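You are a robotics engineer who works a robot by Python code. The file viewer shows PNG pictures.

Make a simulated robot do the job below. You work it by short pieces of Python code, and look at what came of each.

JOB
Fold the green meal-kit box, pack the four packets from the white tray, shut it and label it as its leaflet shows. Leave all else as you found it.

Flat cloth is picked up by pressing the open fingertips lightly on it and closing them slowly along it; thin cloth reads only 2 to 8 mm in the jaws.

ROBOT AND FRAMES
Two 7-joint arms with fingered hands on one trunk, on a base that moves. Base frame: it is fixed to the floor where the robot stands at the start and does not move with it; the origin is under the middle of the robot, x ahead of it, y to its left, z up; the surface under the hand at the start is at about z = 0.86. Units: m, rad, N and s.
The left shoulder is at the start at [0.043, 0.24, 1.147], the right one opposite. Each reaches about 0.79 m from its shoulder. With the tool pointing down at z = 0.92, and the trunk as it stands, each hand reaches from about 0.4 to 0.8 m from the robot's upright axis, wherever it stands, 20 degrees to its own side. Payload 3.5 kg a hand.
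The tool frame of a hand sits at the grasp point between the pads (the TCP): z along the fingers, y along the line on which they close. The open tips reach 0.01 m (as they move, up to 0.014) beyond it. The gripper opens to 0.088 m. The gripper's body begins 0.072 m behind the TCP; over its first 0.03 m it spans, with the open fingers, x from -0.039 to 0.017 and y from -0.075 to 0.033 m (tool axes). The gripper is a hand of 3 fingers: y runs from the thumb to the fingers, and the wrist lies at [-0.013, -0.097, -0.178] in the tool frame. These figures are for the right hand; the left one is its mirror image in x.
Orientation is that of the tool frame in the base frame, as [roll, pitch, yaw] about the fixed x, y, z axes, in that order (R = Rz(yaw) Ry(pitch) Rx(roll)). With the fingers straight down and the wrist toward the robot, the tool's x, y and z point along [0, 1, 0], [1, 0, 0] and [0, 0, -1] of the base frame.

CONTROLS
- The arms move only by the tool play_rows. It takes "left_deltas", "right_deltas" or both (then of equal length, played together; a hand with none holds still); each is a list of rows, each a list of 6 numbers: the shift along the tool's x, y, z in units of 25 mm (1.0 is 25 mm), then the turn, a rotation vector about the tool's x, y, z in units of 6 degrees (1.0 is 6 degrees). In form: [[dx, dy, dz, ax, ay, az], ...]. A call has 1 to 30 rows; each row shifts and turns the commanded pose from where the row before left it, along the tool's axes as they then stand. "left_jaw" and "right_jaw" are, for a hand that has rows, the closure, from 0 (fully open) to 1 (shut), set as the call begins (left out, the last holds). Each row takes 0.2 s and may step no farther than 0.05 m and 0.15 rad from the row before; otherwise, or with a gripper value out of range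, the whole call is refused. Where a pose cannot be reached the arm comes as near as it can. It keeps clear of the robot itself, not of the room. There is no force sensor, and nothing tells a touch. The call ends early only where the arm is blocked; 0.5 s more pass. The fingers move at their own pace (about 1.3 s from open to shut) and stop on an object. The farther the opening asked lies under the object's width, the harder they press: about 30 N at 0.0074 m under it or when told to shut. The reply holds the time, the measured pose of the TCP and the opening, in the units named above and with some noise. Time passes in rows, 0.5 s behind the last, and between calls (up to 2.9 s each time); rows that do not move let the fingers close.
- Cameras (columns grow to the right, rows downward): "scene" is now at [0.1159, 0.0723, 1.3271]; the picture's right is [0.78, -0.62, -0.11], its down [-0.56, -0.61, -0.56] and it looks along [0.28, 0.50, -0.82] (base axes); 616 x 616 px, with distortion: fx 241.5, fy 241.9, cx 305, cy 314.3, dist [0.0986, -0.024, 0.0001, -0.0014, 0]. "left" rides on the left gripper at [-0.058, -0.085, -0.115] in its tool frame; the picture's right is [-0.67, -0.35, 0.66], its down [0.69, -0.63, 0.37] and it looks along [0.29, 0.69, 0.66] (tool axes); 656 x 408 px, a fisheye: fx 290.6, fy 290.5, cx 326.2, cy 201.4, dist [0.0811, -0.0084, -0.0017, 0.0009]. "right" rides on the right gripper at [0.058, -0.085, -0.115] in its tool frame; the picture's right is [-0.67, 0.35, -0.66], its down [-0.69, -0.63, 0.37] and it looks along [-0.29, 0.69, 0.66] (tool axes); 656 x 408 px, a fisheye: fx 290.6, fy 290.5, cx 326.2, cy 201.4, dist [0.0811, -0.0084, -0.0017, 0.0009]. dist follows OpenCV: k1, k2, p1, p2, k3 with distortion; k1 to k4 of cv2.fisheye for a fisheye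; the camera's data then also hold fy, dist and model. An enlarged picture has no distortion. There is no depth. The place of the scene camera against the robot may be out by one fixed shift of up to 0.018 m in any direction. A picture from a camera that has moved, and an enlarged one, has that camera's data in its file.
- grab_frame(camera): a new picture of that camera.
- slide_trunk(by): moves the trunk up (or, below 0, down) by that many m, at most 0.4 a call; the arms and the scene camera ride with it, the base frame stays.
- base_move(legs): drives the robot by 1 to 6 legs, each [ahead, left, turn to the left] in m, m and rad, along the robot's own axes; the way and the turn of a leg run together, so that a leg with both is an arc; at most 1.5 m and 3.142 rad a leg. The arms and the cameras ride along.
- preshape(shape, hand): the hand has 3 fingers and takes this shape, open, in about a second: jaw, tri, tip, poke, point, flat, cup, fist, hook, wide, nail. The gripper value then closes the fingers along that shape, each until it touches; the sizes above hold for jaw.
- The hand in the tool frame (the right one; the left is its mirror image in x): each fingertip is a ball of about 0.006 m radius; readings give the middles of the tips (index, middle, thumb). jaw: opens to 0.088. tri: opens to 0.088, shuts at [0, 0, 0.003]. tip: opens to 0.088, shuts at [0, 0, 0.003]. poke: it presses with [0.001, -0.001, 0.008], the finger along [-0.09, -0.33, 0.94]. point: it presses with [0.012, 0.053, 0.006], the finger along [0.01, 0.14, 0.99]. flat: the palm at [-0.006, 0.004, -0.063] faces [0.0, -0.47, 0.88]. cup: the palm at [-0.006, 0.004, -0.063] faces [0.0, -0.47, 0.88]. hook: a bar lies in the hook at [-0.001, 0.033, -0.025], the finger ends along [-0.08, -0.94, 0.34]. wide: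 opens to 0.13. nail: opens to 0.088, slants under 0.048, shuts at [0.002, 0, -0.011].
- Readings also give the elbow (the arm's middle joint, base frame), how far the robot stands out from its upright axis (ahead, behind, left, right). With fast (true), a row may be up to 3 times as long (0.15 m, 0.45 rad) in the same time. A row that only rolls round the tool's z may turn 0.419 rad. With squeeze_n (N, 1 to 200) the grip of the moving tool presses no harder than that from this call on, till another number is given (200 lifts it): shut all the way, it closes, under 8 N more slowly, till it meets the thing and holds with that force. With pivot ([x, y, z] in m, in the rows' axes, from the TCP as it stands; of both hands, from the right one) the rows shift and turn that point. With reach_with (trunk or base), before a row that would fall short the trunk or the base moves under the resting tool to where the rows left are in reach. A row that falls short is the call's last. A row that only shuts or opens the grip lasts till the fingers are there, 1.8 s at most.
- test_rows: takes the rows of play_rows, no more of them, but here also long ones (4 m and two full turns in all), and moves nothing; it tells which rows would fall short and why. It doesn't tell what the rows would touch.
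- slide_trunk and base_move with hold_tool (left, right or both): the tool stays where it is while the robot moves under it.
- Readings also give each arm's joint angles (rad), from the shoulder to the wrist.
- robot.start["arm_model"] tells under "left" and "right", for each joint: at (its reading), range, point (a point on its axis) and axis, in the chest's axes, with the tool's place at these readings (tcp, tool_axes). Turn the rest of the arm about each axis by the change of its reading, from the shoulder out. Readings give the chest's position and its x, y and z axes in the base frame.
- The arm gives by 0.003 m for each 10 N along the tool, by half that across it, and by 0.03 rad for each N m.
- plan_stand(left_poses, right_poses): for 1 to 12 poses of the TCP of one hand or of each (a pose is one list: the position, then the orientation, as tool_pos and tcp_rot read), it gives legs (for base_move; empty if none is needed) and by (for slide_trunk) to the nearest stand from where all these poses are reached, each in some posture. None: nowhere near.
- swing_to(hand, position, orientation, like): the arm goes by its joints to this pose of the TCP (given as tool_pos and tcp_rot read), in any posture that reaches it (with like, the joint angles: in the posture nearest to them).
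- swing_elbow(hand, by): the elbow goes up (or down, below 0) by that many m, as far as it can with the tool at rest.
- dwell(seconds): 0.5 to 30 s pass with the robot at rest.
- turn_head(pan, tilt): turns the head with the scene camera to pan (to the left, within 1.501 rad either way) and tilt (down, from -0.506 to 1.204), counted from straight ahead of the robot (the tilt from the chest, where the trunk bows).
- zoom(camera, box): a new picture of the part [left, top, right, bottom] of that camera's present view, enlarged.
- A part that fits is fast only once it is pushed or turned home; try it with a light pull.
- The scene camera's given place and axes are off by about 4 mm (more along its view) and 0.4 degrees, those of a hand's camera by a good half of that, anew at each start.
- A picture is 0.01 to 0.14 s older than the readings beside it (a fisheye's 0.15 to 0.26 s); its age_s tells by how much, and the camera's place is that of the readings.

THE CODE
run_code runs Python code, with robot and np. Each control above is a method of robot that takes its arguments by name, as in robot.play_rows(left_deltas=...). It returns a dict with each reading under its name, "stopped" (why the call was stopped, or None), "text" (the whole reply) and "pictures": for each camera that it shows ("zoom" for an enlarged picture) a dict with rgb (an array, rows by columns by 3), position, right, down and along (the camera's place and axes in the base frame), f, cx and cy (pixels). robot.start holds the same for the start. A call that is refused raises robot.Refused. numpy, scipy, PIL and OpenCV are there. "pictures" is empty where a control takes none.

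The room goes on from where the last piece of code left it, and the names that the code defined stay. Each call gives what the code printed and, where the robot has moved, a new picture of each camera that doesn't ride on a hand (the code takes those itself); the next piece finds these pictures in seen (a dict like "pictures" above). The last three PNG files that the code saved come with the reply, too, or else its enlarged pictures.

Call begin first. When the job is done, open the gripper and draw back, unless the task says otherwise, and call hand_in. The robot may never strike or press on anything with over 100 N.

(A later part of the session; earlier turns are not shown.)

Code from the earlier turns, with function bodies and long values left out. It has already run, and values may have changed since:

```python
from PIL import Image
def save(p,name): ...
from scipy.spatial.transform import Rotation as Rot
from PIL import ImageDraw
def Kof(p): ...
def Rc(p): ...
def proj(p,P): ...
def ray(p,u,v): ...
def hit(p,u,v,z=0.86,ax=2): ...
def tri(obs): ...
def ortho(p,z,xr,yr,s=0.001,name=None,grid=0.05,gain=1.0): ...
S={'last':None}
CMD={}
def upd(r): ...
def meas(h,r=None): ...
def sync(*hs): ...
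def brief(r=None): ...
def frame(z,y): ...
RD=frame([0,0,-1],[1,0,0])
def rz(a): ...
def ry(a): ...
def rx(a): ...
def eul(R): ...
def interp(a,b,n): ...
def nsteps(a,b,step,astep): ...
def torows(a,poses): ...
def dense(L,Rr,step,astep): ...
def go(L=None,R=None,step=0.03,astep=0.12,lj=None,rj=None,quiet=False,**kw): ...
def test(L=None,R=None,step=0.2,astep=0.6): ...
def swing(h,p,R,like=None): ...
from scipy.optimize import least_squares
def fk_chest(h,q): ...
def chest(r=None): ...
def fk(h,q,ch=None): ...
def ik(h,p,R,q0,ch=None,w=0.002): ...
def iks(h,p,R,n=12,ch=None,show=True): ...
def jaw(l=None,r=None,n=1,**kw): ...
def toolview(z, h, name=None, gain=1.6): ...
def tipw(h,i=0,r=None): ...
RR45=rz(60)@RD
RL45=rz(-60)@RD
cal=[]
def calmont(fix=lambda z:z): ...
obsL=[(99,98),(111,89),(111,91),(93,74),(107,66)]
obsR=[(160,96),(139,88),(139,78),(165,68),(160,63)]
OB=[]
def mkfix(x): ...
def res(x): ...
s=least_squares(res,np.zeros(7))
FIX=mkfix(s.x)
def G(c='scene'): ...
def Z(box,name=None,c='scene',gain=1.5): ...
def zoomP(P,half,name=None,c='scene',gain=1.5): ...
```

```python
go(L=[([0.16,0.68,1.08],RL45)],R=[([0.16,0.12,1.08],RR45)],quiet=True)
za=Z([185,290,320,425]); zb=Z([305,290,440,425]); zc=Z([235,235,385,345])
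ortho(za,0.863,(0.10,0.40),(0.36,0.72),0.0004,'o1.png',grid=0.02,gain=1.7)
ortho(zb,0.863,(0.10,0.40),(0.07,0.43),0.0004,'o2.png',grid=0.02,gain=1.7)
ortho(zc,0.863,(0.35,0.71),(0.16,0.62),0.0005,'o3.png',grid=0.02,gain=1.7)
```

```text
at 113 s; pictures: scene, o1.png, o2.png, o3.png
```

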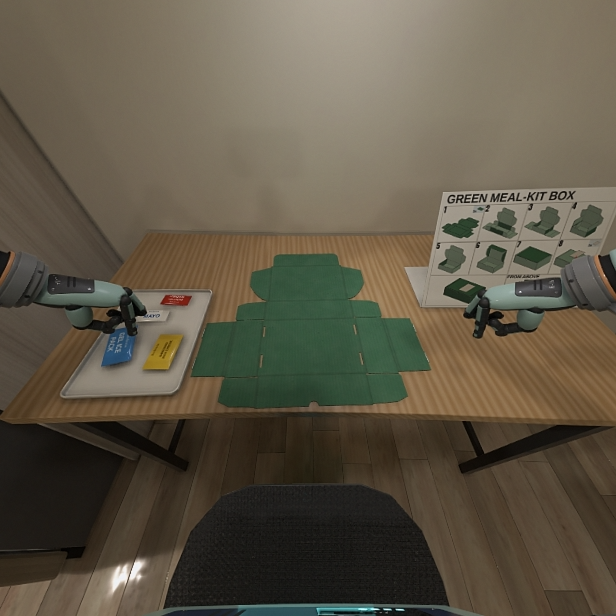

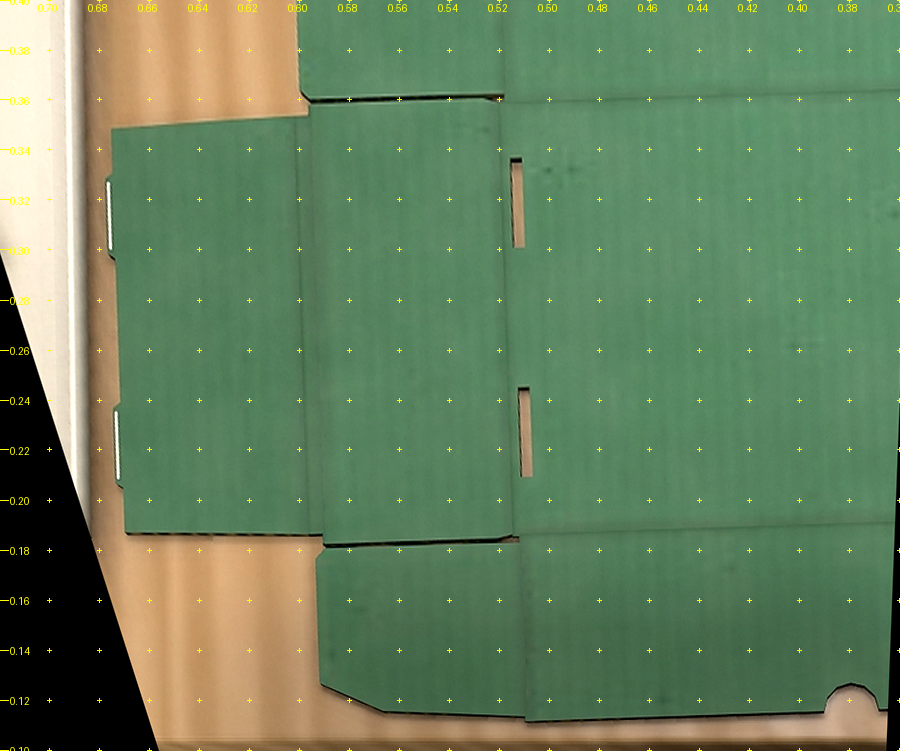

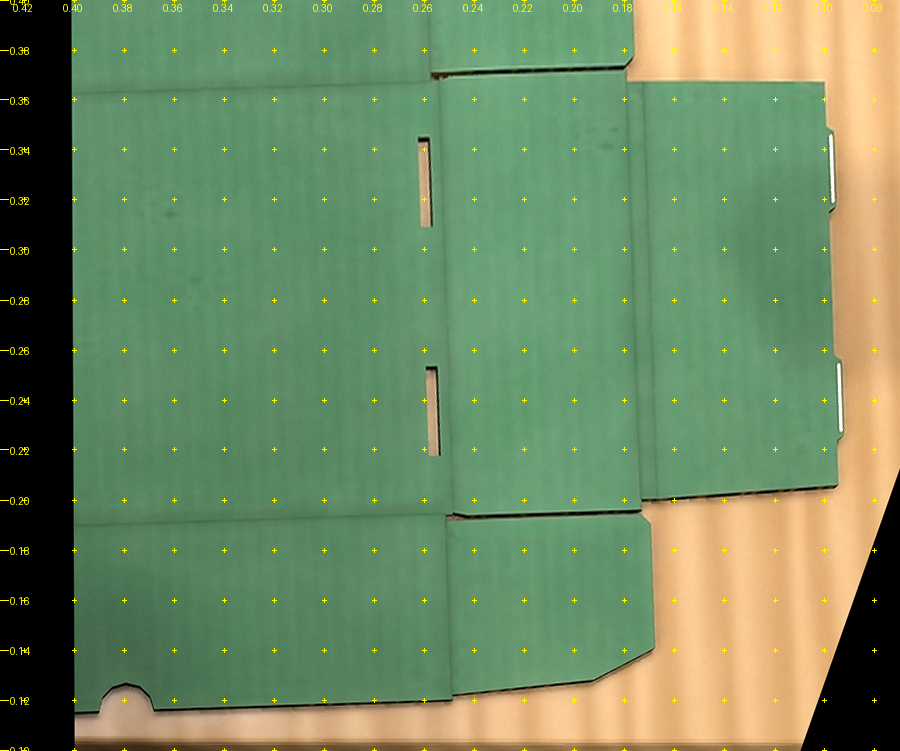

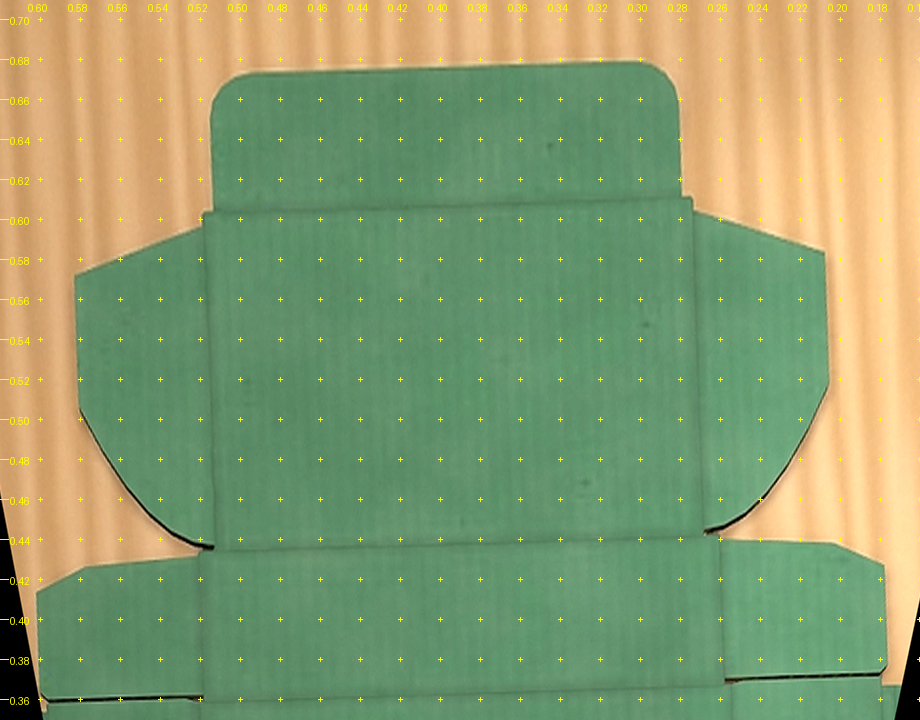

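```python
ZB=0.863; ZT=0.861
RR=rz(75)@RD; RL=rz(-75)@RD
pl=np.array([0.29,0.47,0.89]); pr=np.array([0.29,0.30,0.89])
go(L=[(pl+[0,0,0.04],RL),(pl,RL)],R=[(pr+[0,0,0.04],RR),(pr,RR)])
pl[2]=pr[2]=0.8700
go(L=[(pl,RL)],R=[(pr,RR)],step=0.005)
print(tipw('left'),tipw('right'),S['last']['left_fingertips'],S['last']['right_fingertips'])
c=np.array([0.2766,0.3845,0]); d=np.array([-0.055,-0.012,0]); Q=rz(-1.8)
pl2=Q@(pl-c)+c+d; pr2=Q@(pr-c)+c+d
go(L=[(pl2,RL)],R=[(pr2,RR)],step=0.006)
print(tipw('left'),tipw('right'),S['last']['left_fingertips'],S['last']['right_fingertips'])
go(L=[(pl2+[0,0,0.03],RL),([0.18,0.66,1.02],RL)],R=[(pr2+[0,0,0.03],RR),([0.18,0.12,1.02],RR)],quiet=True)
zb=Z([185,245,440,455]); ortho(zb,0.863,(0.02,0.66),(0.04,0.72),0.0007,'o.png',grid=0.02,gain=1.6)
```

```text
l [0.289  0.4702 0.8878] err [-1.   0.2 -2.2] aerr 0.004 w 0.0 z [ 0.  0. -1.] y [ 0.26 -0.97 -0.  ] elb [0.03 0.71 1.01] q [ 0.66  0.37 -0.44  1.51  1.5  -1.63 -0.21]
r [0.2898 0.298  0.8895] err [-0.2 -2.  -0.5] aerr 0.003 w 0.0001 z [-0. -0. -1.] y [ 0.26  0.97 -0.  ] elb [0.05 0.03 1.05] q [ 0.73  0.61 -0.65  1.54  1.64 -1.4  -0.22]
l [0.2904 0.4707 0.8721] err [0.4 0.7 2.1] aerr 0.004 w 0.0 z [ 0.  0. -1.] y [ 0.26 -0.97  0.  ] elb [0.03 0.71 1.  ] q [ 0.65  0.35 -0.44  1.47  1.48 -1.59 -0.26]
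r [0.2891 0.2995 0.8703] err [-0.9 -0.5  0.3] aerr 0.003 w 0.0001 z [-0.  0. -1.] y [0.26 0.97 0.  ] elb [0.04 0.03 1.04] q [ 0.71  0.58 -0.66  1.5   1.61 -1.36 -0.28]
[0.28788341 0.47084414 0.86909234] [0.28713217 0.29951664 0.86820301] [[-0.0024, -0.0008, 0.003], [0.0065, -0.0038, -0.0387], [-0.0054, -0.0018, -0.0333]] [[0.0019, -0.0005, 0.0021], [-0.0078, -0.0029, -0.04], [0.0046, -0.0025, -0.0339]]
l [0.2387 0.4598 0.8714] err [1.  2.3 1.4] aerr 0.006 w 0.0 z [ 0.  0. -1.] y [ 0.26 -0.97 -0.  ] elb [-0.    0.72  0.99] q [ 0.53  0.39 -0.5   1.7   1.43 -1.6  -0.13]
r [0.233  0.2875 0.8727] err [ 0.7 -0.1  2.7] aerr 0.005 w 0.0001 z [ 0.  0. -1.] y [0.26 0.97 0.  ] elb [ 0.01 -0.    1.03] q [ 0.58  0.69 -0.66  1.76  1.56 -1.34 -0.16]
[0.23684071 0.45981681 0.86939182] [0.23245803 0.28932355 0.86870739] [[-0.0018, -0.0005, 0.002], [0.0065, -0.0038, -0.0387], [-0.0054, -0.0018, -0.0333]] [[0.001, 0.0016, 0.004], [-0.0078, -0.0029, -0.04], [0.0046, -0.0025, -0.0339]]
at 122 s; pictures: scene, o.png
```

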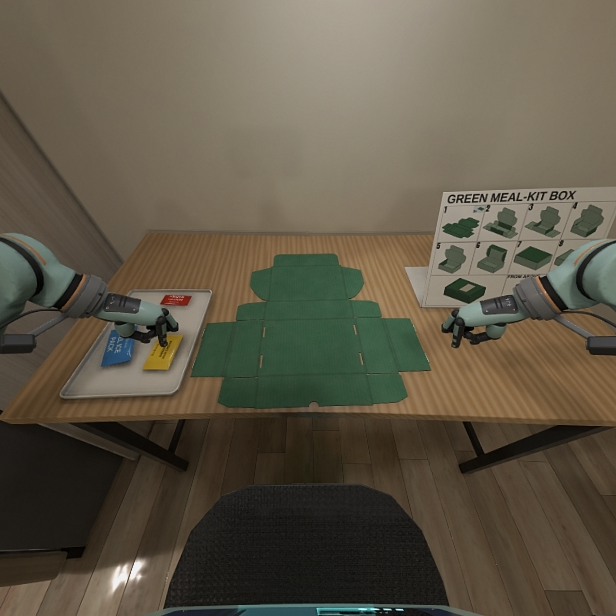

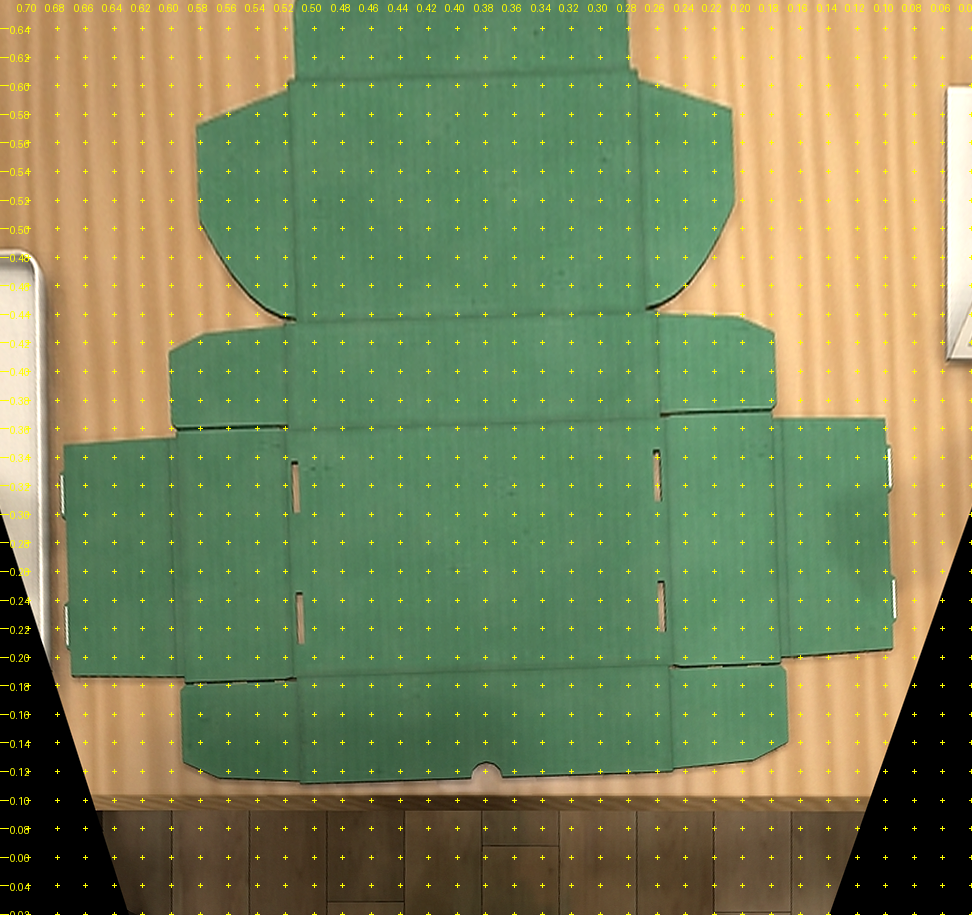

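```python
upd(robot.preshape(shape='jaw',hand='right')); upd(robot.preshape(shape='jaw',hand='left')); jaw(l=0,r=0)
def tips(h): 
    return np.round([tipw(h,i) for i in range(3)],4).tolist()
pl=np.array([0.29,0.505,0.89]); pr=np.array([0.29,0.265,0.89])
go(L=[(pl+[0,0,0.04],RL),(pl,RL)],R=[(pr+[0,0,0.04],RR),(pr,RR)])
pl[2]=pr[2]=0.8680
go(L=[(pl,RL)],R=[(pr,RR)],step=0.005)
print(tips('left'),tips('right'),S['last']['left_fingertips'],S['last']['right_fingertips'])
d=np.array([-0.02,0,0])
go(L=[(pl+d,RL)],R=[(pr+d,RR)],step=0.004)
print(tips('left'),tips('right'),S['last']['left_fingertips'],S['last']['right_fingertips'])
zb=Z([185,245,440,455]); ortho(zb,0.863,(0.02,0.66),(0.04,0.72),0.0007,'o.png',grid=0.02,gain=1.6)
```

```text
l [0.2887 0.5049 0.889 ] err [-1.3 -0.1 -1. ] aerr 0.002 w 0.0826 z [ 0.  0. -1.] y [ 0.26 -0.97 -0.  ] elb [0.02 0.73 1.01] q [ 0.63  0.44 -0.4   1.53  1.57 -1.65 -0.25]
r [0.2887 0.2635 0.8885] err [-1.3 -1.5 -1.5] aerr 0.003 w 0.0861 z [-0.  0. -1.] y [ 0.26  0.97 -0.  ] elb [0.04 0.01 1.05] q [ 0.7   0.68 -0.63  1.55  1.71 -1.39 -0.3 ]
l [0.2881 0.5048 0.8713] err [-1.9 -0.2  3.3] aerr 0.009 w 0.0819 z [ 0.01 -0.01 -1.  ] y [ 0.26 -0.96  0.01] elb [0.02 0.73 1.  ] q [ 0.61  0.42 -0.4   1.49  1.53 -1.6  -0.31]
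r [0.2889 0.2628 0.8711] err [-1.1 -2.2  3.1] aerr 0.011 w 0.0862 z [ 0.    0.01 -1.  ] y [0.26 0.96 0.01] elb [0.03 0.01 1.05] q [ 0.68  0.66 -0.62  1.51  1.68 -1.35 -0.36]
[[0.2956, 0.4556, 0.8697], [0.3111, 0.4593, 0.8698], [0.275, 0.5532, 0.8702]] [[0.2961, 0.3088, 0.8689], [0.3113, 0.3085, 0.8684], [0.2748, 0.2138, 0.8695]] [[-0.0057, 0.0494, 0.0019], [0.0102, 0.0499, 0.0019], [0.0001, -0.0501, 0.0008]] [[0.0051, 0.0463, 0.0027], [-0.0096, 0.0499, 0.0032], [0.0007, -0.051, 0.0011]]
l [0.2718 0.5031 0.8714] err [ 1.8 -1.9  3.4] aerr 0.012 w 0.0825 z [ 0.   -0.01 -1.  ] y [ 0.26 -0.97  0.01] elb [0.01 0.74 1.  ] q [ 0.56  0.44 -0.41  1.57  1.53 -1.61 -0.27]
r [0.2705 0.2665 0.8711] err [0.5 1.5 3.1] aerr 0.017 w 0.0868 z [ 0.01  0.01 -1.  ] y [0.27 0.96 0.01] elb [0.02 0.   1.04] q [ 0.63  0.68 -0.63  1.61  1.65 -1.34 -0.3 ]
[[0.2792, 0.4539, 0.8701], [0.294, 0.4547, 0.8686], [0.2588, 0.5515, 0.87]] [[0.2784, 0.3142, 0.8689], [0.2933, 0.3148, 0.869], [0.2563, 0.2175, 0.8693]] [[-0.0057, 0.0494, 0.0019], [0.0088, 0.0525, 0.0034], [0.0001, -0.0501, 0.0008]] [[0.0051, 0.048, 0.0029], [-0.0091, 0.0526, 0.0029], [0.0007, -0.051, 0.0011]]
at 130 s; pictures: scene, o.png
```

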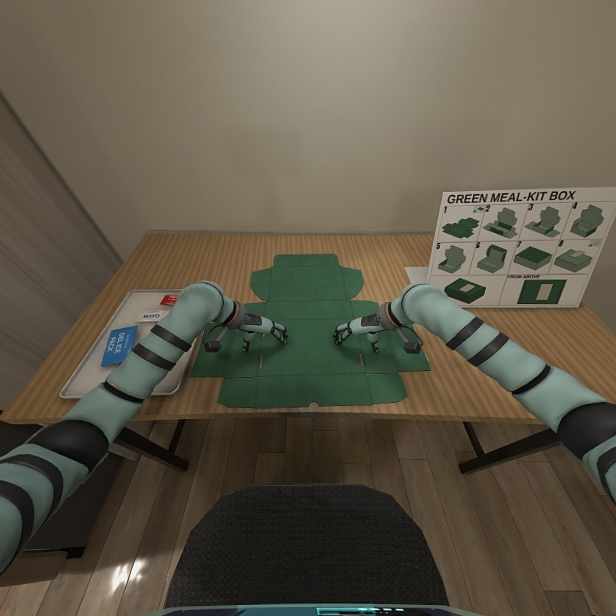

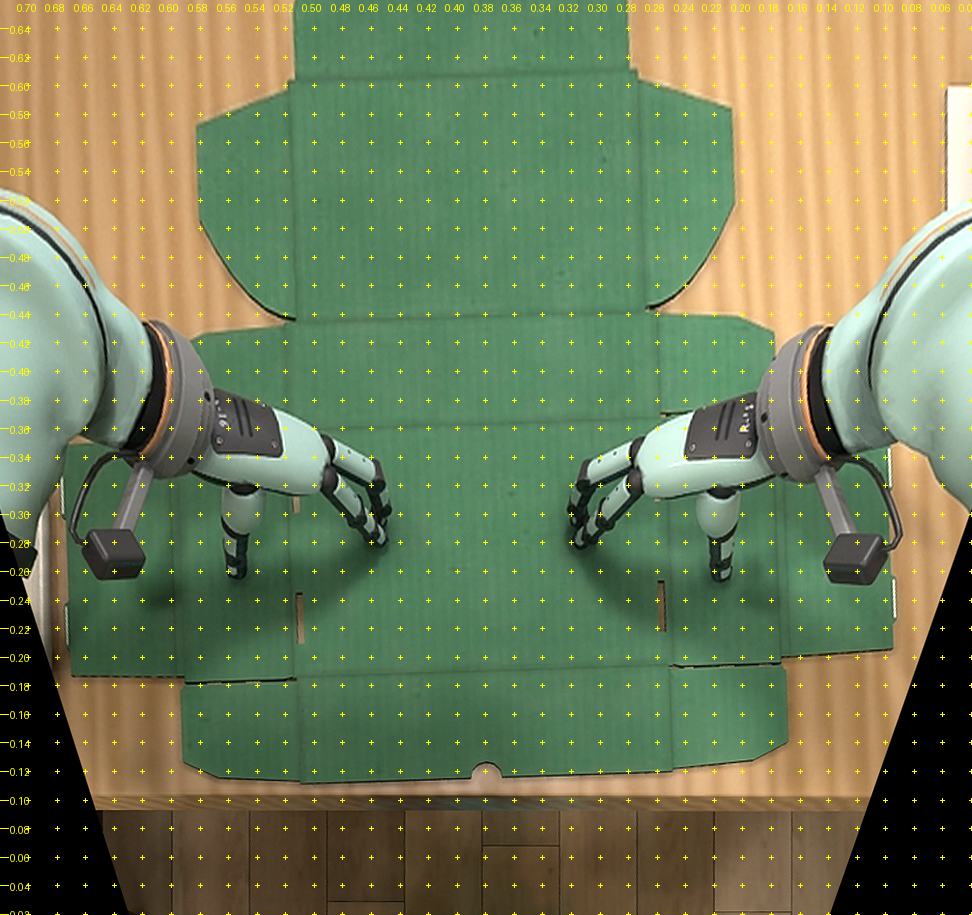

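```python
go(L=[(pl+[-0.02,0,0.05],RL)],R=[(pr+[-0.02,0,0.05],RR)],quiet=True)
upd(robot.preshape(shape='poke',hand='right')); upd(robot.preshape(shape='poke',hand='left'))
RLa=rz(-40)@RD; RRa=rz(40)@RD
pl=np.array([0.372,0.63,0.885]); pr=np.array([0.386,0.14,0.885])
go(L=[(pl+[0,0,0.03],RLa),(pl,RLa)],R=[(pr+[0,0,0.03],RRa),(pr,RRa)])
for z in [0.873,0.871,0.869,0.868]:
    pl[2]=pr[2]=z
    go(L=[(pl,RLa)],R=[(pr,RRa)],step=0.005,quiet=True); upd(robot.dwell(seconds=0.5)); print(z,np.round(tipw('left'),4),np.round(tipw('right'),4))
d=np.array([-0.025,0,0])
go(L=[(pl+d,RLa)],R=[(pr+d,RRa)],step=0.003)
print(z,np.round(tipw('left'),4),np.round(tipw('right'),4))
zb=Z([185,245,440,455]); ortho(zb,0.863,(0.02,0.66),(0.04,0.72),0.0007,'o.png',grid=0.02,gain=1.6)
```

```text
l [0.3723 0.6295 0.8826] err [ 0.3 -0.5 -2.4] aerr 0.004 w 0.0001 z [-0. -0. -1.] y [ 0.77 -0.64 -0.  ] elb [0.02 0.76 1.03] q [ 0.64  0.52 -0.23  1.33  1.3  -1.42 -0.05]
r [0.3865 0.1394 0.8854] err [ 0.5 -0.6  0.4] aerr 0.004 w 0.0001 z [ 0.  0. -1.] y [0.76 0.65 0.  ] elb [ 0.04 -0.01  1.07] q [ 0.73  0.74 -0.51  1.26  1.5  -1.18 -0.1 ]
0.873 [0.3703 0.6282 0.8692] [0.3835 0.141  0.869 ]
0.871 [0.3717 0.6268 0.8676] [0.3835 0.1431 0.8668]
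0.869 [0.3711 0.6272 0.8674] [0.384  0.1394 0.8667]
0.868 [0.3708 0.6283 0.867 ] [0.384  0.1401 0.8668]
l [0.3461 0.6307 0.8674] err [-0.9  0.7 -0.6] aerr 0.003 w 0.0001 z [-0.  0. -1.] y [ 0.77 -0.64 -0.  ] elb [0.   0.77 1.01] q [ 0.55  0.54 -0.24  1.43  1.29 -1.4  -0.03]
r [0.3621 0.1391 0.8689] err [ 1.1 -0.9  0.9] aerr 0.006 w 0.0001 z [ 0.  0. -1.] y [0.76 0.65 0.  ] elb [ 0.02 -0.02  1.06] q [ 0.65  0.76 -0.51  1.35  1.46 -1.15 -0.07]
0.868 [0.3439 0.6303 0.8655] [0.3602 0.1409 0.8672]
at 143 s; pictures: scene, o.png
```

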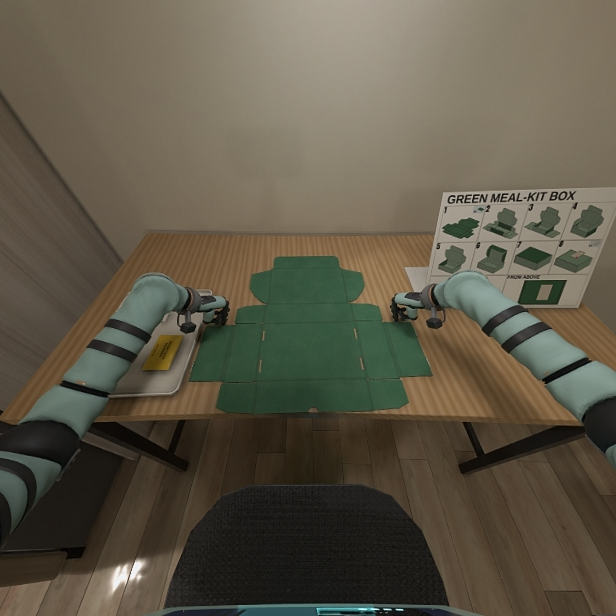

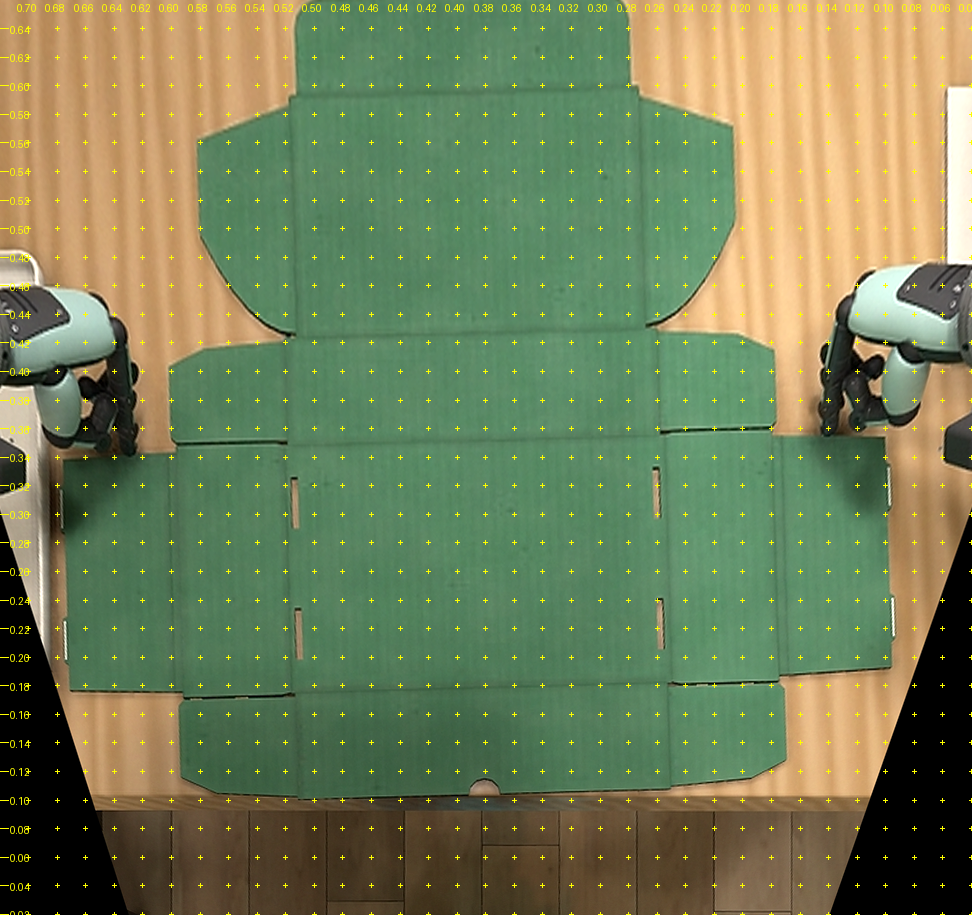

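```python
pl=CMD['left'][0].copy(); pr=CMD['right'][0].copy()
pl[2]=pr[2]=0.869
go(L=[(pl+[-0.098,-0.004,0],RLa)],R=[(pr+[-0.113,-0.004,0],RRa)],step=0.006)
pl=CMD['left'][0].copy(); pr=CMD['right'][0].copy()
go(L=[(pl+[0.006,0,0.002],RLa),(pl+[0.006,0,0.05],RLa),([0.2,0.66,1.02],RL)],R=[(pr+[0.006,0,0.002],RRa),(pr+[0.006,0,0.05],RRa),([0.2,0.12,1.02],RR)],quiet=True)
r=upd(robot.base_move(legs=[[-0.16,-0.012,-0.004]])); sync(); brief(); print(r['robot x, y, heading'])
zb=Z([185,245,440,455]); ortho(zb,0.863,(-0.04,0.60),(0.04,0.72),0.0007,'o.png',grid=0.02,gain=1.6)
```

```text
l [0.2503 0.6242 0.87  ] err [ 1.3 -1.8  1. ] aerr 0.001 w 0.0001 z [-0.  0. -1.] y [ 0.77 -0.64 -0.  ] elb [-0.08  0.8   0.99] q [ 0.27  0.61 -0.22  1.86  1.26 -1.47  0.16]
r [0.2473 0.1375 0.8689] err [-0.7  1.5 -0.1] aerr 0.005 w 0.0001 z [ 0. -0. -1.] y [0.76 0.65 0.  ] elb [-0.07 -0.08  1.05] q [ 0.31  0.95 -0.44  1.86  1.35 -1.13  0.17]
l [0.0426 0.6429 1.02  ] err [0. 0. 0.] aerr 0.000 w 0.0001 z [ 0. -0. -1.] y [ 0.25 -0.97  0.  ] elb [-0.21  0.86  1.08] q [ 0.44  0.99 -0.11  1.97  2.16 -1.83 -0.08]
r [0.0368 0.1051 1.0198] err [0. 0. 0.] aerr 0.000 w 0.0001 z [ 0.  0. -1.] y [0.27 0.96 0.  ] elb [-0.22 -0.13  1.15] q [ 0.46  1.27 -0.3   1.97  2.21 -1.48 -0.28]
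[-0.3635, 0.3816, 0.002]
at 152 s; pictures: scene, o.png
```

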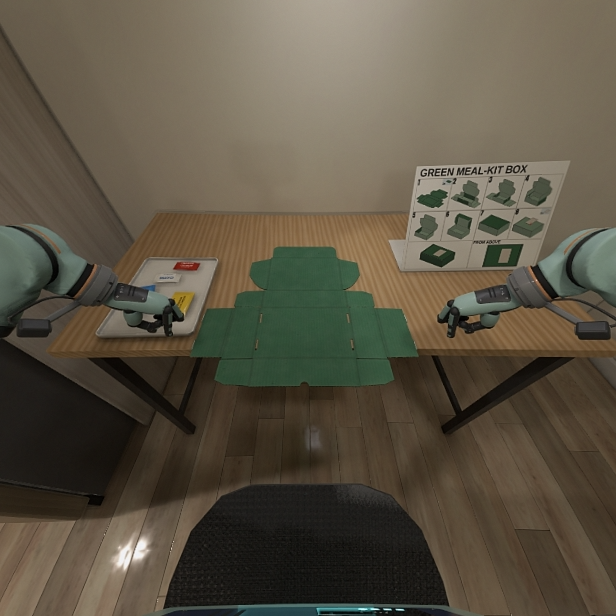

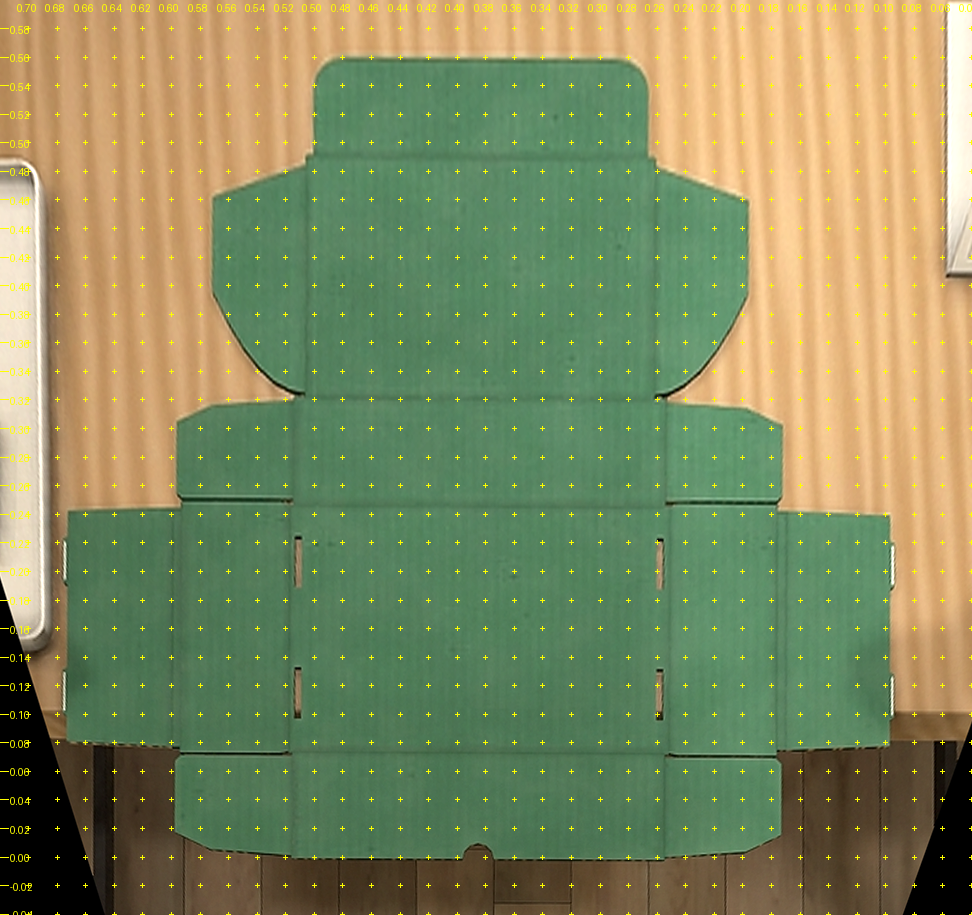

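```python
BX=dict(x=0.1595,y=0.3835,yaw=0.0,pitch=0.0)
ANG=dict(F=0,B=0,FL=0,FR=0,BL=0,BR=0,SL=0,SR=0,TL=0,TR=0,IL=0,IR=0,LID=0,LL=0,LR=0,TK=0)
HU=0.087;HV=0.133
def H(R=np.eye(3),t=(0,0,0)):
    M=np.eye(4);M[:3,:3]=R;M[:3,3]=t;return M
def child(M,org,yaw,ang): return M@H(rz(yaw),list(org)+[0])@H(ry(-ang))
def boxmodel(A=None,B=None):
    A={**ANG,**(A or {})}; B={**BX,**(B or {})}
    M0=H(rz(B['yaw'])@ry(-B['pitch']),[B['x'],B['y'],B.get('z',0.862)]); P={}
    rect=lambda l,w:[(0,-w),(l,-w),(l,w),(0,w)]
    P['base']=(M0,[(-HU,-HV),(HU,-HV),(HU,HV),(-HU,HV)])
    MF=child(M0,(-HU,0),180,A['F']); P['F']=(MF,rect(0.074,0.130))
    MB=child(M0,(HU,0),0,A['B']); P['B']=(MB,rect(0.075,0.130))
    for nm,M,s in [('FL',MF,-1),('FR',MF,1),('BL',MB,1),('BR',MB,-1)]:
        P[nm]=(child(M,(0,s*0.130),90*s,A[nm]),[(0,-s*0.002),(0.082,-s*0.002),(0.082,-s*0.056),(0.057,-s*0.069),(0,-s*0.072)])
    for c,s in [('L',1),('R',-1)]:
        M1=child(M0,(0,s*HV),90*s,A['S'+c]); P['S'+c]=(M1,rect(0.0755,0.088))
        M2=child(M1,(0.0755,0),0,A['T'+c]); P['T'+c]=(M2,rect(0.006,0.084))
        M3=child(M2,(0.006,0),0,A['I'+c]); P['I'+c]=(M3,[(0,-.084),(.073,-.081),(.073,.081),(0,.084)])
    ML=child(MB,(0.075,0),0,A['LID']); P['LID']=(ML,rect(0.169,0.1225))
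    for nm,s in [('LL',1),('LR',-1)]:
        P[nm]=(child(ML,(0,s*0.1225),90*s,A[nm]),[(0,-s*a) if i<0 else (b,-s*a) for i,(b,a) in enumerate([(0,0.002),(0.02,0.008),(0.04,0.03),(0.065,0.073),(0.065,0.14),(0,0.161)])])
    P['TK']=(child(ML,(0.169,0),0,A['TK']),[(0,-.117),(.055,-.117),(.069,-.1),(.069,.1),(.055,.117),(0,.117)])
    return P
def ppt(nm,a,b,n=0,A=None,B=None):
    return (boxmodel(A,B)[nm][0]@np.array([a,b,n,1]))[:3]
def overlay(z,name,A=None,B=None,gain=1.6,only=None,up=1):
    I=Image.fromarray(np.clip(z['rgb']*gain,0,255).astype(np.uint8))
    if up!=1: I=I.resize((int(I.width*up),int(I.height*up)),Image.BICUBIC)
    D=ImageDraw.Draw(I)
    for nm,(M,pts) in boxmodel(A,B).items():
        if only and nm not in only: continue
        W=np.array([(M@np.array([a,b,0,1]))[:3] for a,b in pts+pts[:1]])
        W=np.vstack([np.linspace(W[i],W[i+1],6) for i in range(len(W)-1)])
        D.line([tuple((q+0.5)*up-0.5) for q in proj(z,W)],fill=(255,60,60),width=1)
    I.save(name)
upd(robot.preshape(shape='jaw',hand='left')); upd(robot.preshape(shape='point',hand='right')); jaw(l=0.3)
RL90=rz(-90)@RD; RR90=rz(90)@RD
def Ra(a): return frame([np.sin(np.radians(a)),0,-np.cos(np.radians(a))],[0,1,0])
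TP={'right':np.array(S['last']['right_fingertips'][0])}; print(TP)
def at(tip,R,off): return (np.array(tip,float)-R@off,R)
def fw(th,r=0.060,y=0.35,gap=0.007):
    a=np.interp(th,[0,90,140],[88,45,10]); t=np.radians(th)
    w=np.array([-np.cos(t),0,np.sin(t)]); n=np.array([-np.sin(t),0,-np.cos(t)])
    return at(np.array([BX['x']-HU,y,0.862])+r*w+gap*n,Ra(a),TP['right'])
path=[at([-0.05,0.33,0.98],Ra(60),TP['right']),at([-0.05,0.35,0.84],Ra(88),TP['right']),fw(0,gap=0.022)]+[fw(t) for t in range(0,141,20)]
test(L=[([0.185,0.455,0.92],RL90),([0.185,0.455,0.87],RL90)],R=path)
overlay(zb,'o.png',up=1.5)
```

```text
{'right': array([0.0123, 0.0523, 0.0002])}
right hand would fall short: row 2, 3, 4 (row 2: joint 4 at its end (1 is at the shoulder); short by 0.09 m and 0.489 rad; another posture of the arm reaches the last pose; with reach_with the robot looks for a place from which the rows are in reach)
left fingertips at the last pose, as now bent (base frame): [[0.179, 0.419, 0.866], [0.193, 0.419, 0.865], [0.184, 0.494, 0.867]]
right fingertips at the last pose, as now bent (base frame): [[0.114, 0.35, 0.906], [0.126, 0.291, 0.956], [0.108, 0.323, 0.928]]
at 156 s; pictures: scene, o.png
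```

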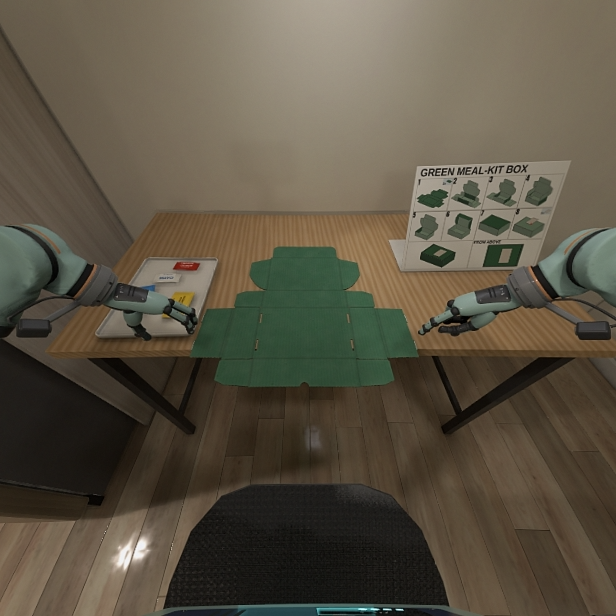

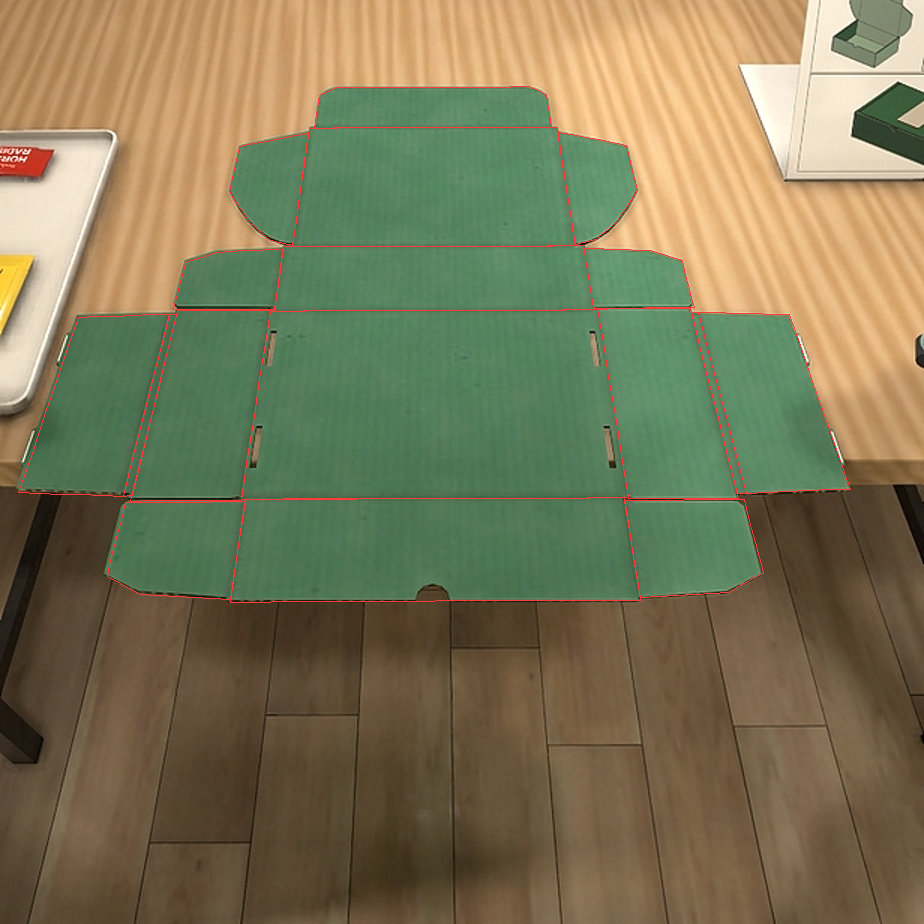

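```python
pre=[at([-0.03,0.25,0.96],Ra(10),TP['right']),at([-0.035,0.35,0.89],Ra(35),TP['right']),at([-0.03,0.35,0.835],Ra(70),TP['right']),fw(0,gap=0.022)]
r=test(R=pre+[fw(t) for t in range(0,141,20)])
```

```text
every row is in reach
right fingertips at the last pose, as now bent (base frame): [[0.114, 0.35, 0.905], [0.126, 0.291, 0.956], [0.108, 0.323, 0.928]]
at 156 s; pictures: scene
```

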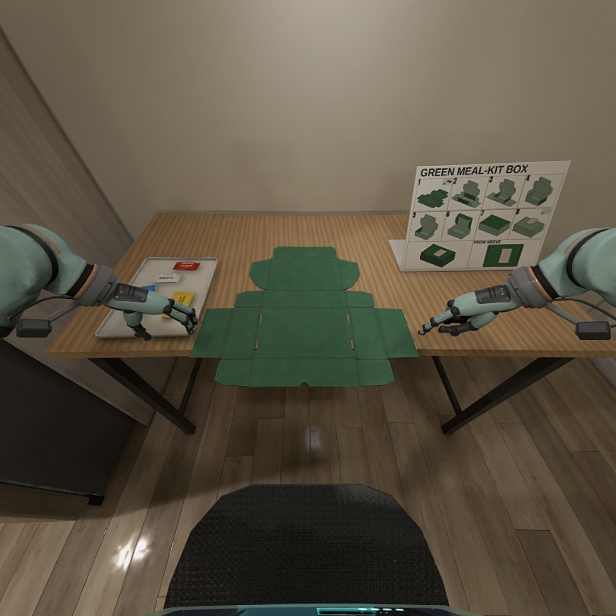

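```python
go(L=[([0.185,0.455,0.93],RL90),([0.185,0.455,0.88],RL90)],quiet=True)
go(L=[([0.185,0.455,0.8695],RL90)],step=0.004); print(tips('left'))
go(R=pre)
za=Z([215,250,395,430],'z1.png')
go(R=[fw(t) for t in range(0,61,10)],step=0.01)
zb=Z([215,250,395,430]); overlay(zb,'o.png',A=dict(F=60),up=1.3)
```

```text
l [0.1837 0.4555 0.8729] err [-1.3  0.5  3.4] aerr 0.004 w 0.061 z [-0. -0. -1.] y [ 0. -1.  0.] elb [-0.08  0.66  1.06] q [ 0.91  0.3  -0.45  0.97  1.7  -1.64 -0.69]
r [0.0353 0.1033 1.0198] err [-1.5 -1.8  0. ] aerr 0.000 w 0.0001 z [ 0.  0. -1.] y [0.27 0.96 0.  ] elb [-0.22 -0.13  1.15] q [ 0.46  1.27 -0.3   1.98  2.21 -1.48 -0.28]
[[0.1783, 0.4179, 0.8704], [0.1928, 0.4182, 0.8705], [0.1837, 0.4933, 0.8712]]
l [0.1842 0.4557 0.873 ] err [-0.8  0.7  3.5] aerr 0.007 w 0.061 z [ 0.   -0.01 -1.  ] y [-0.   -1.    0.01] elb [-0.07  0.66  1.06] q [ 0.91  0.3  -0.44  0.96  1.7  -1.64 -0.7 ]
r [0.0116 0.2977 0.8525] err [-1.1  0.   0.2] aerr 0.008 w 0.0001 z [ 1.    0.   -0.04] y [-0.    1.   -0.01] elb [-0.4   0.05  0.95] q [-0.22  0.37 -0.6   1.86 -0.32  0.16 -1.17]
l [0.1848 0.4547 0.8762] err [-0.2 -0.3  6.7] aerr 0.003 w 0.0512 z [ 0. -0. -1.] y [ 0. -1.  0.] elb [-0.07  0.66  1.06] q [ 0.92  0.3  -0.45  0.97  1.7  -1.65 -0.68]
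r [0.0418 0.2952 0.9216] err [-0.7 -2.5  0.5] aerr 0.012 w 0.0001 z [ 0.86  0.01 -0.51] y [-0.01  1.   -0.  ] elb [-0.28 -0.02  0.97] q [ 0.13  0.63 -0.66  2.25  0.48 -0.84 -0.7 ]
at 167 s; pictures: scene, z1.png, o.png
```

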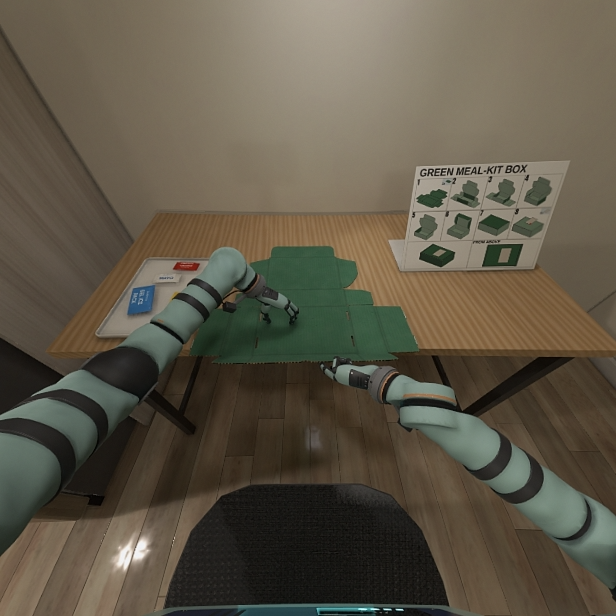

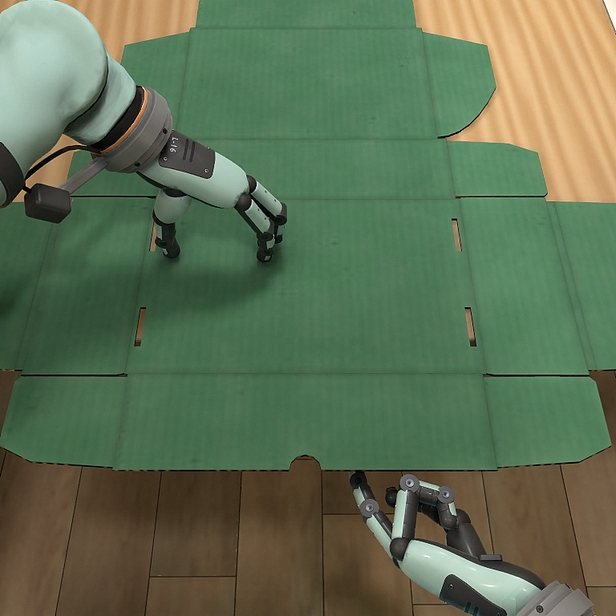

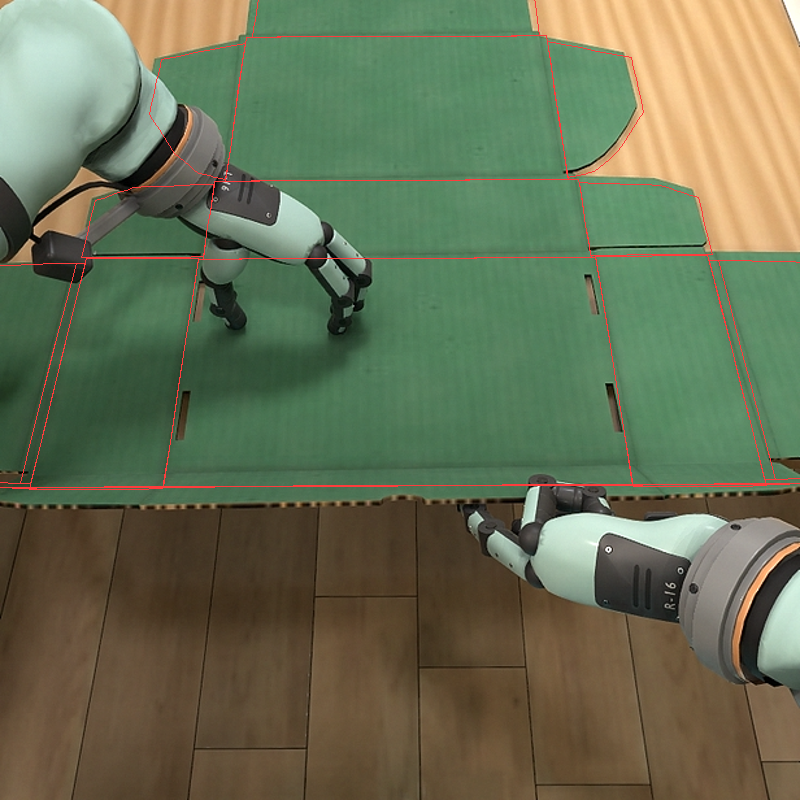

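```python
print(S['last']['left_fingertips'],S['last']['right_fingertips'],tips('left'))
save(G('left'),'l.png')
go(R=[fw(t) for t in range(50,-1,-10)]+[fw(0,gap=0.022)],step=0.01)
upd(robot.dwell(seconds=1)); 
zb=Z([215,250,395,430]); overlay(zb,'o.png',A=dict(F=20),up=1.3)
```

```text
[[-0.0036, 0.0334, 0.0031], [0.0093, 0.0347, 0.0029], [0.0004, -0.0295, 0.0017]] [[0.0125, 0.0518, 0.0006], [-0.0075, -0.0068, -0.0472], [0.0137, 0.0257, -0.0233]] [[0.1813, 0.4213, 0.8732], [0.1942, 0.42, 0.8734], [0.1851, 0.4842, 0.8745]]
l [0.1846 0.4562 0.8716] err [-0.4  1.2  2.1] aerr 0.003 w 0.0564 z [ 0. -0. -1.] y [ 0. -1.  0.] elb [-0.07  0.66  1.06] q [ 0.91  0.3  -0.45  0.97  1.7  -1.64 -0.69]
r [0.0113 0.2964 0.8524] err [-1.4 -1.3  0.1] aerr 0.006 w 0.0806 z [ 1.   -0.   -0.04] y [ 0.    1.   -0.01] elb [-0.4   0.05  0.94] q [-0.23  0.37 -0.59  1.87 -0.33  0.15 -1.17]
at 172 s; pictures: scene, l.png, o.png
```

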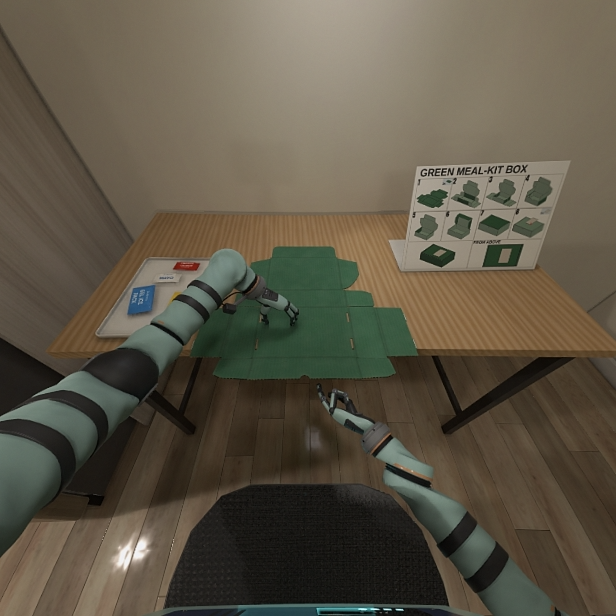

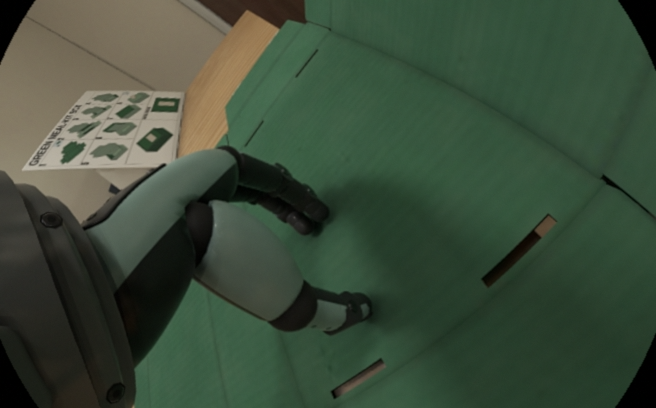

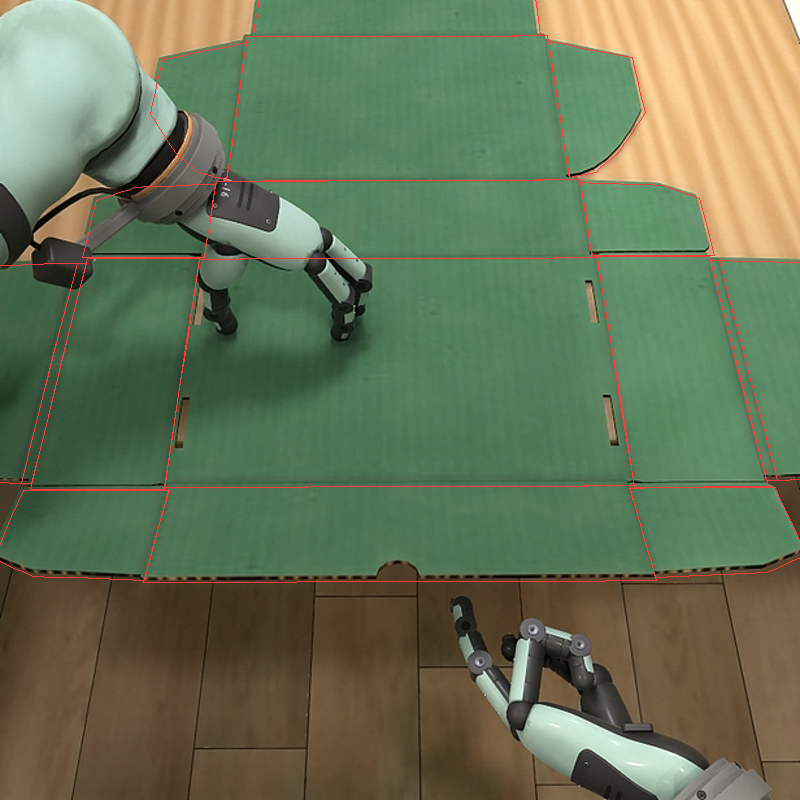

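```python
go(L=[([0.185,0.455,0.89],RL90)],quiet=True); jaw(l=0.1)
go(L=[([0.14,0.45,0.89],RL90),([0.14,0.45,0.878],RL90)],quiet=True)
go(L=[([0.14,0.45,0.8675],RL90)],step=0.004); print(tips('left'))
BX.update(x=0.1605,yaw=0.3)
go(R=[fw(t) for t in range(0,106,5)],step=0.01); print(tips('left'))
zb=Z([215,250,395,430]); overlay(zb,'o1.png',A=dict(F=105),up=1.3)
go(R=[fw(t) for t in range(100,59,-10)],step=0.01)
upd(robot.dwell(seconds=1)); 
zb=Z([215,250,395,430]); overlay(zb,'o2.png',A=dict(F=83),up=1.3)
```

```text
l [0.1398 0.4511 0.871 ] err [-0.2  1.1  3.5] aerr 0.012 w 0.0788 z [ 0.   -0.01 -1.  ] y [ 0.   -1.    0.01] elb [-0.1   0.68  1.02] q [ 0.76  0.34 -0.46  1.26  1.68 -1.67 -0.54]
r [0.0101 0.2986 0.852 ] err [-2.6  0.9 -0.3] aerr 0.006 w 0.0806 z [ 1.   -0.   -0.04] y [ 0.    1.   -0.01] elb [-0.4   0.05  0.94] q [-0.23  0.37 -0.6   1.87 -0.33  0.15 -1.16]
[[0.134, 0.408, 0.8674], [0.1492, 0.4068, 0.8692], [0.1389, 0.4979, 0.8684]]
l [0.1405 0.448  0.872 ] err [ 0.5 -2.   4.5] aerr 0.014 w 0.0765 z [ 0.   -0.01 -1.  ] y [ 0.   -1.    0.01] elb [-0.1   0.68  1.03] q [ 0.76  0.34 -0.46  1.27  1.67 -1.67 -0.53]
r [0.0895 0.2957 0.9304] err [-2.8 -2.   1.5] aerr 0.007 w 0.0003 z [ 0.56  0.01 -0.83] y [-0.01  1.    0.  ] elb [-0.17 -0.03  1.03] q [ 0.55  0.72 -0.68  2.04  1.14 -1.15 -0.45]
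[[0.136, 0.4015, 0.8692], [0.1492, 0.4022, 0.8696], [0.1399, 0.4907, 0.869]]
l [0.1394 0.4464 0.8715] err [-0.6 -3.6  4. ] aerr 0.015 w 0.0738 z [ 0.   -0.01 -1.  ] y [ 0.   -1.    0.01] elb [-0.1   0.68  1.02] q [ 0.76  0.34 -0.46  1.26  1.68 -1.67 -0.54]
r [0.0441 0.2971 0.9226] err [ 0.6 -0.6  1.5] aerr 0.004 w 0.0003 z [ 0.86 -0.   -0.51] y [ 0.  1. -0.] elb [-0.28 -0.02  0.98] q [ 0.15  0.64 -0.68  2.25  0.44 -0.84 -0.65]
at 184 s; pictures: scene, o1.png, o2.png
```

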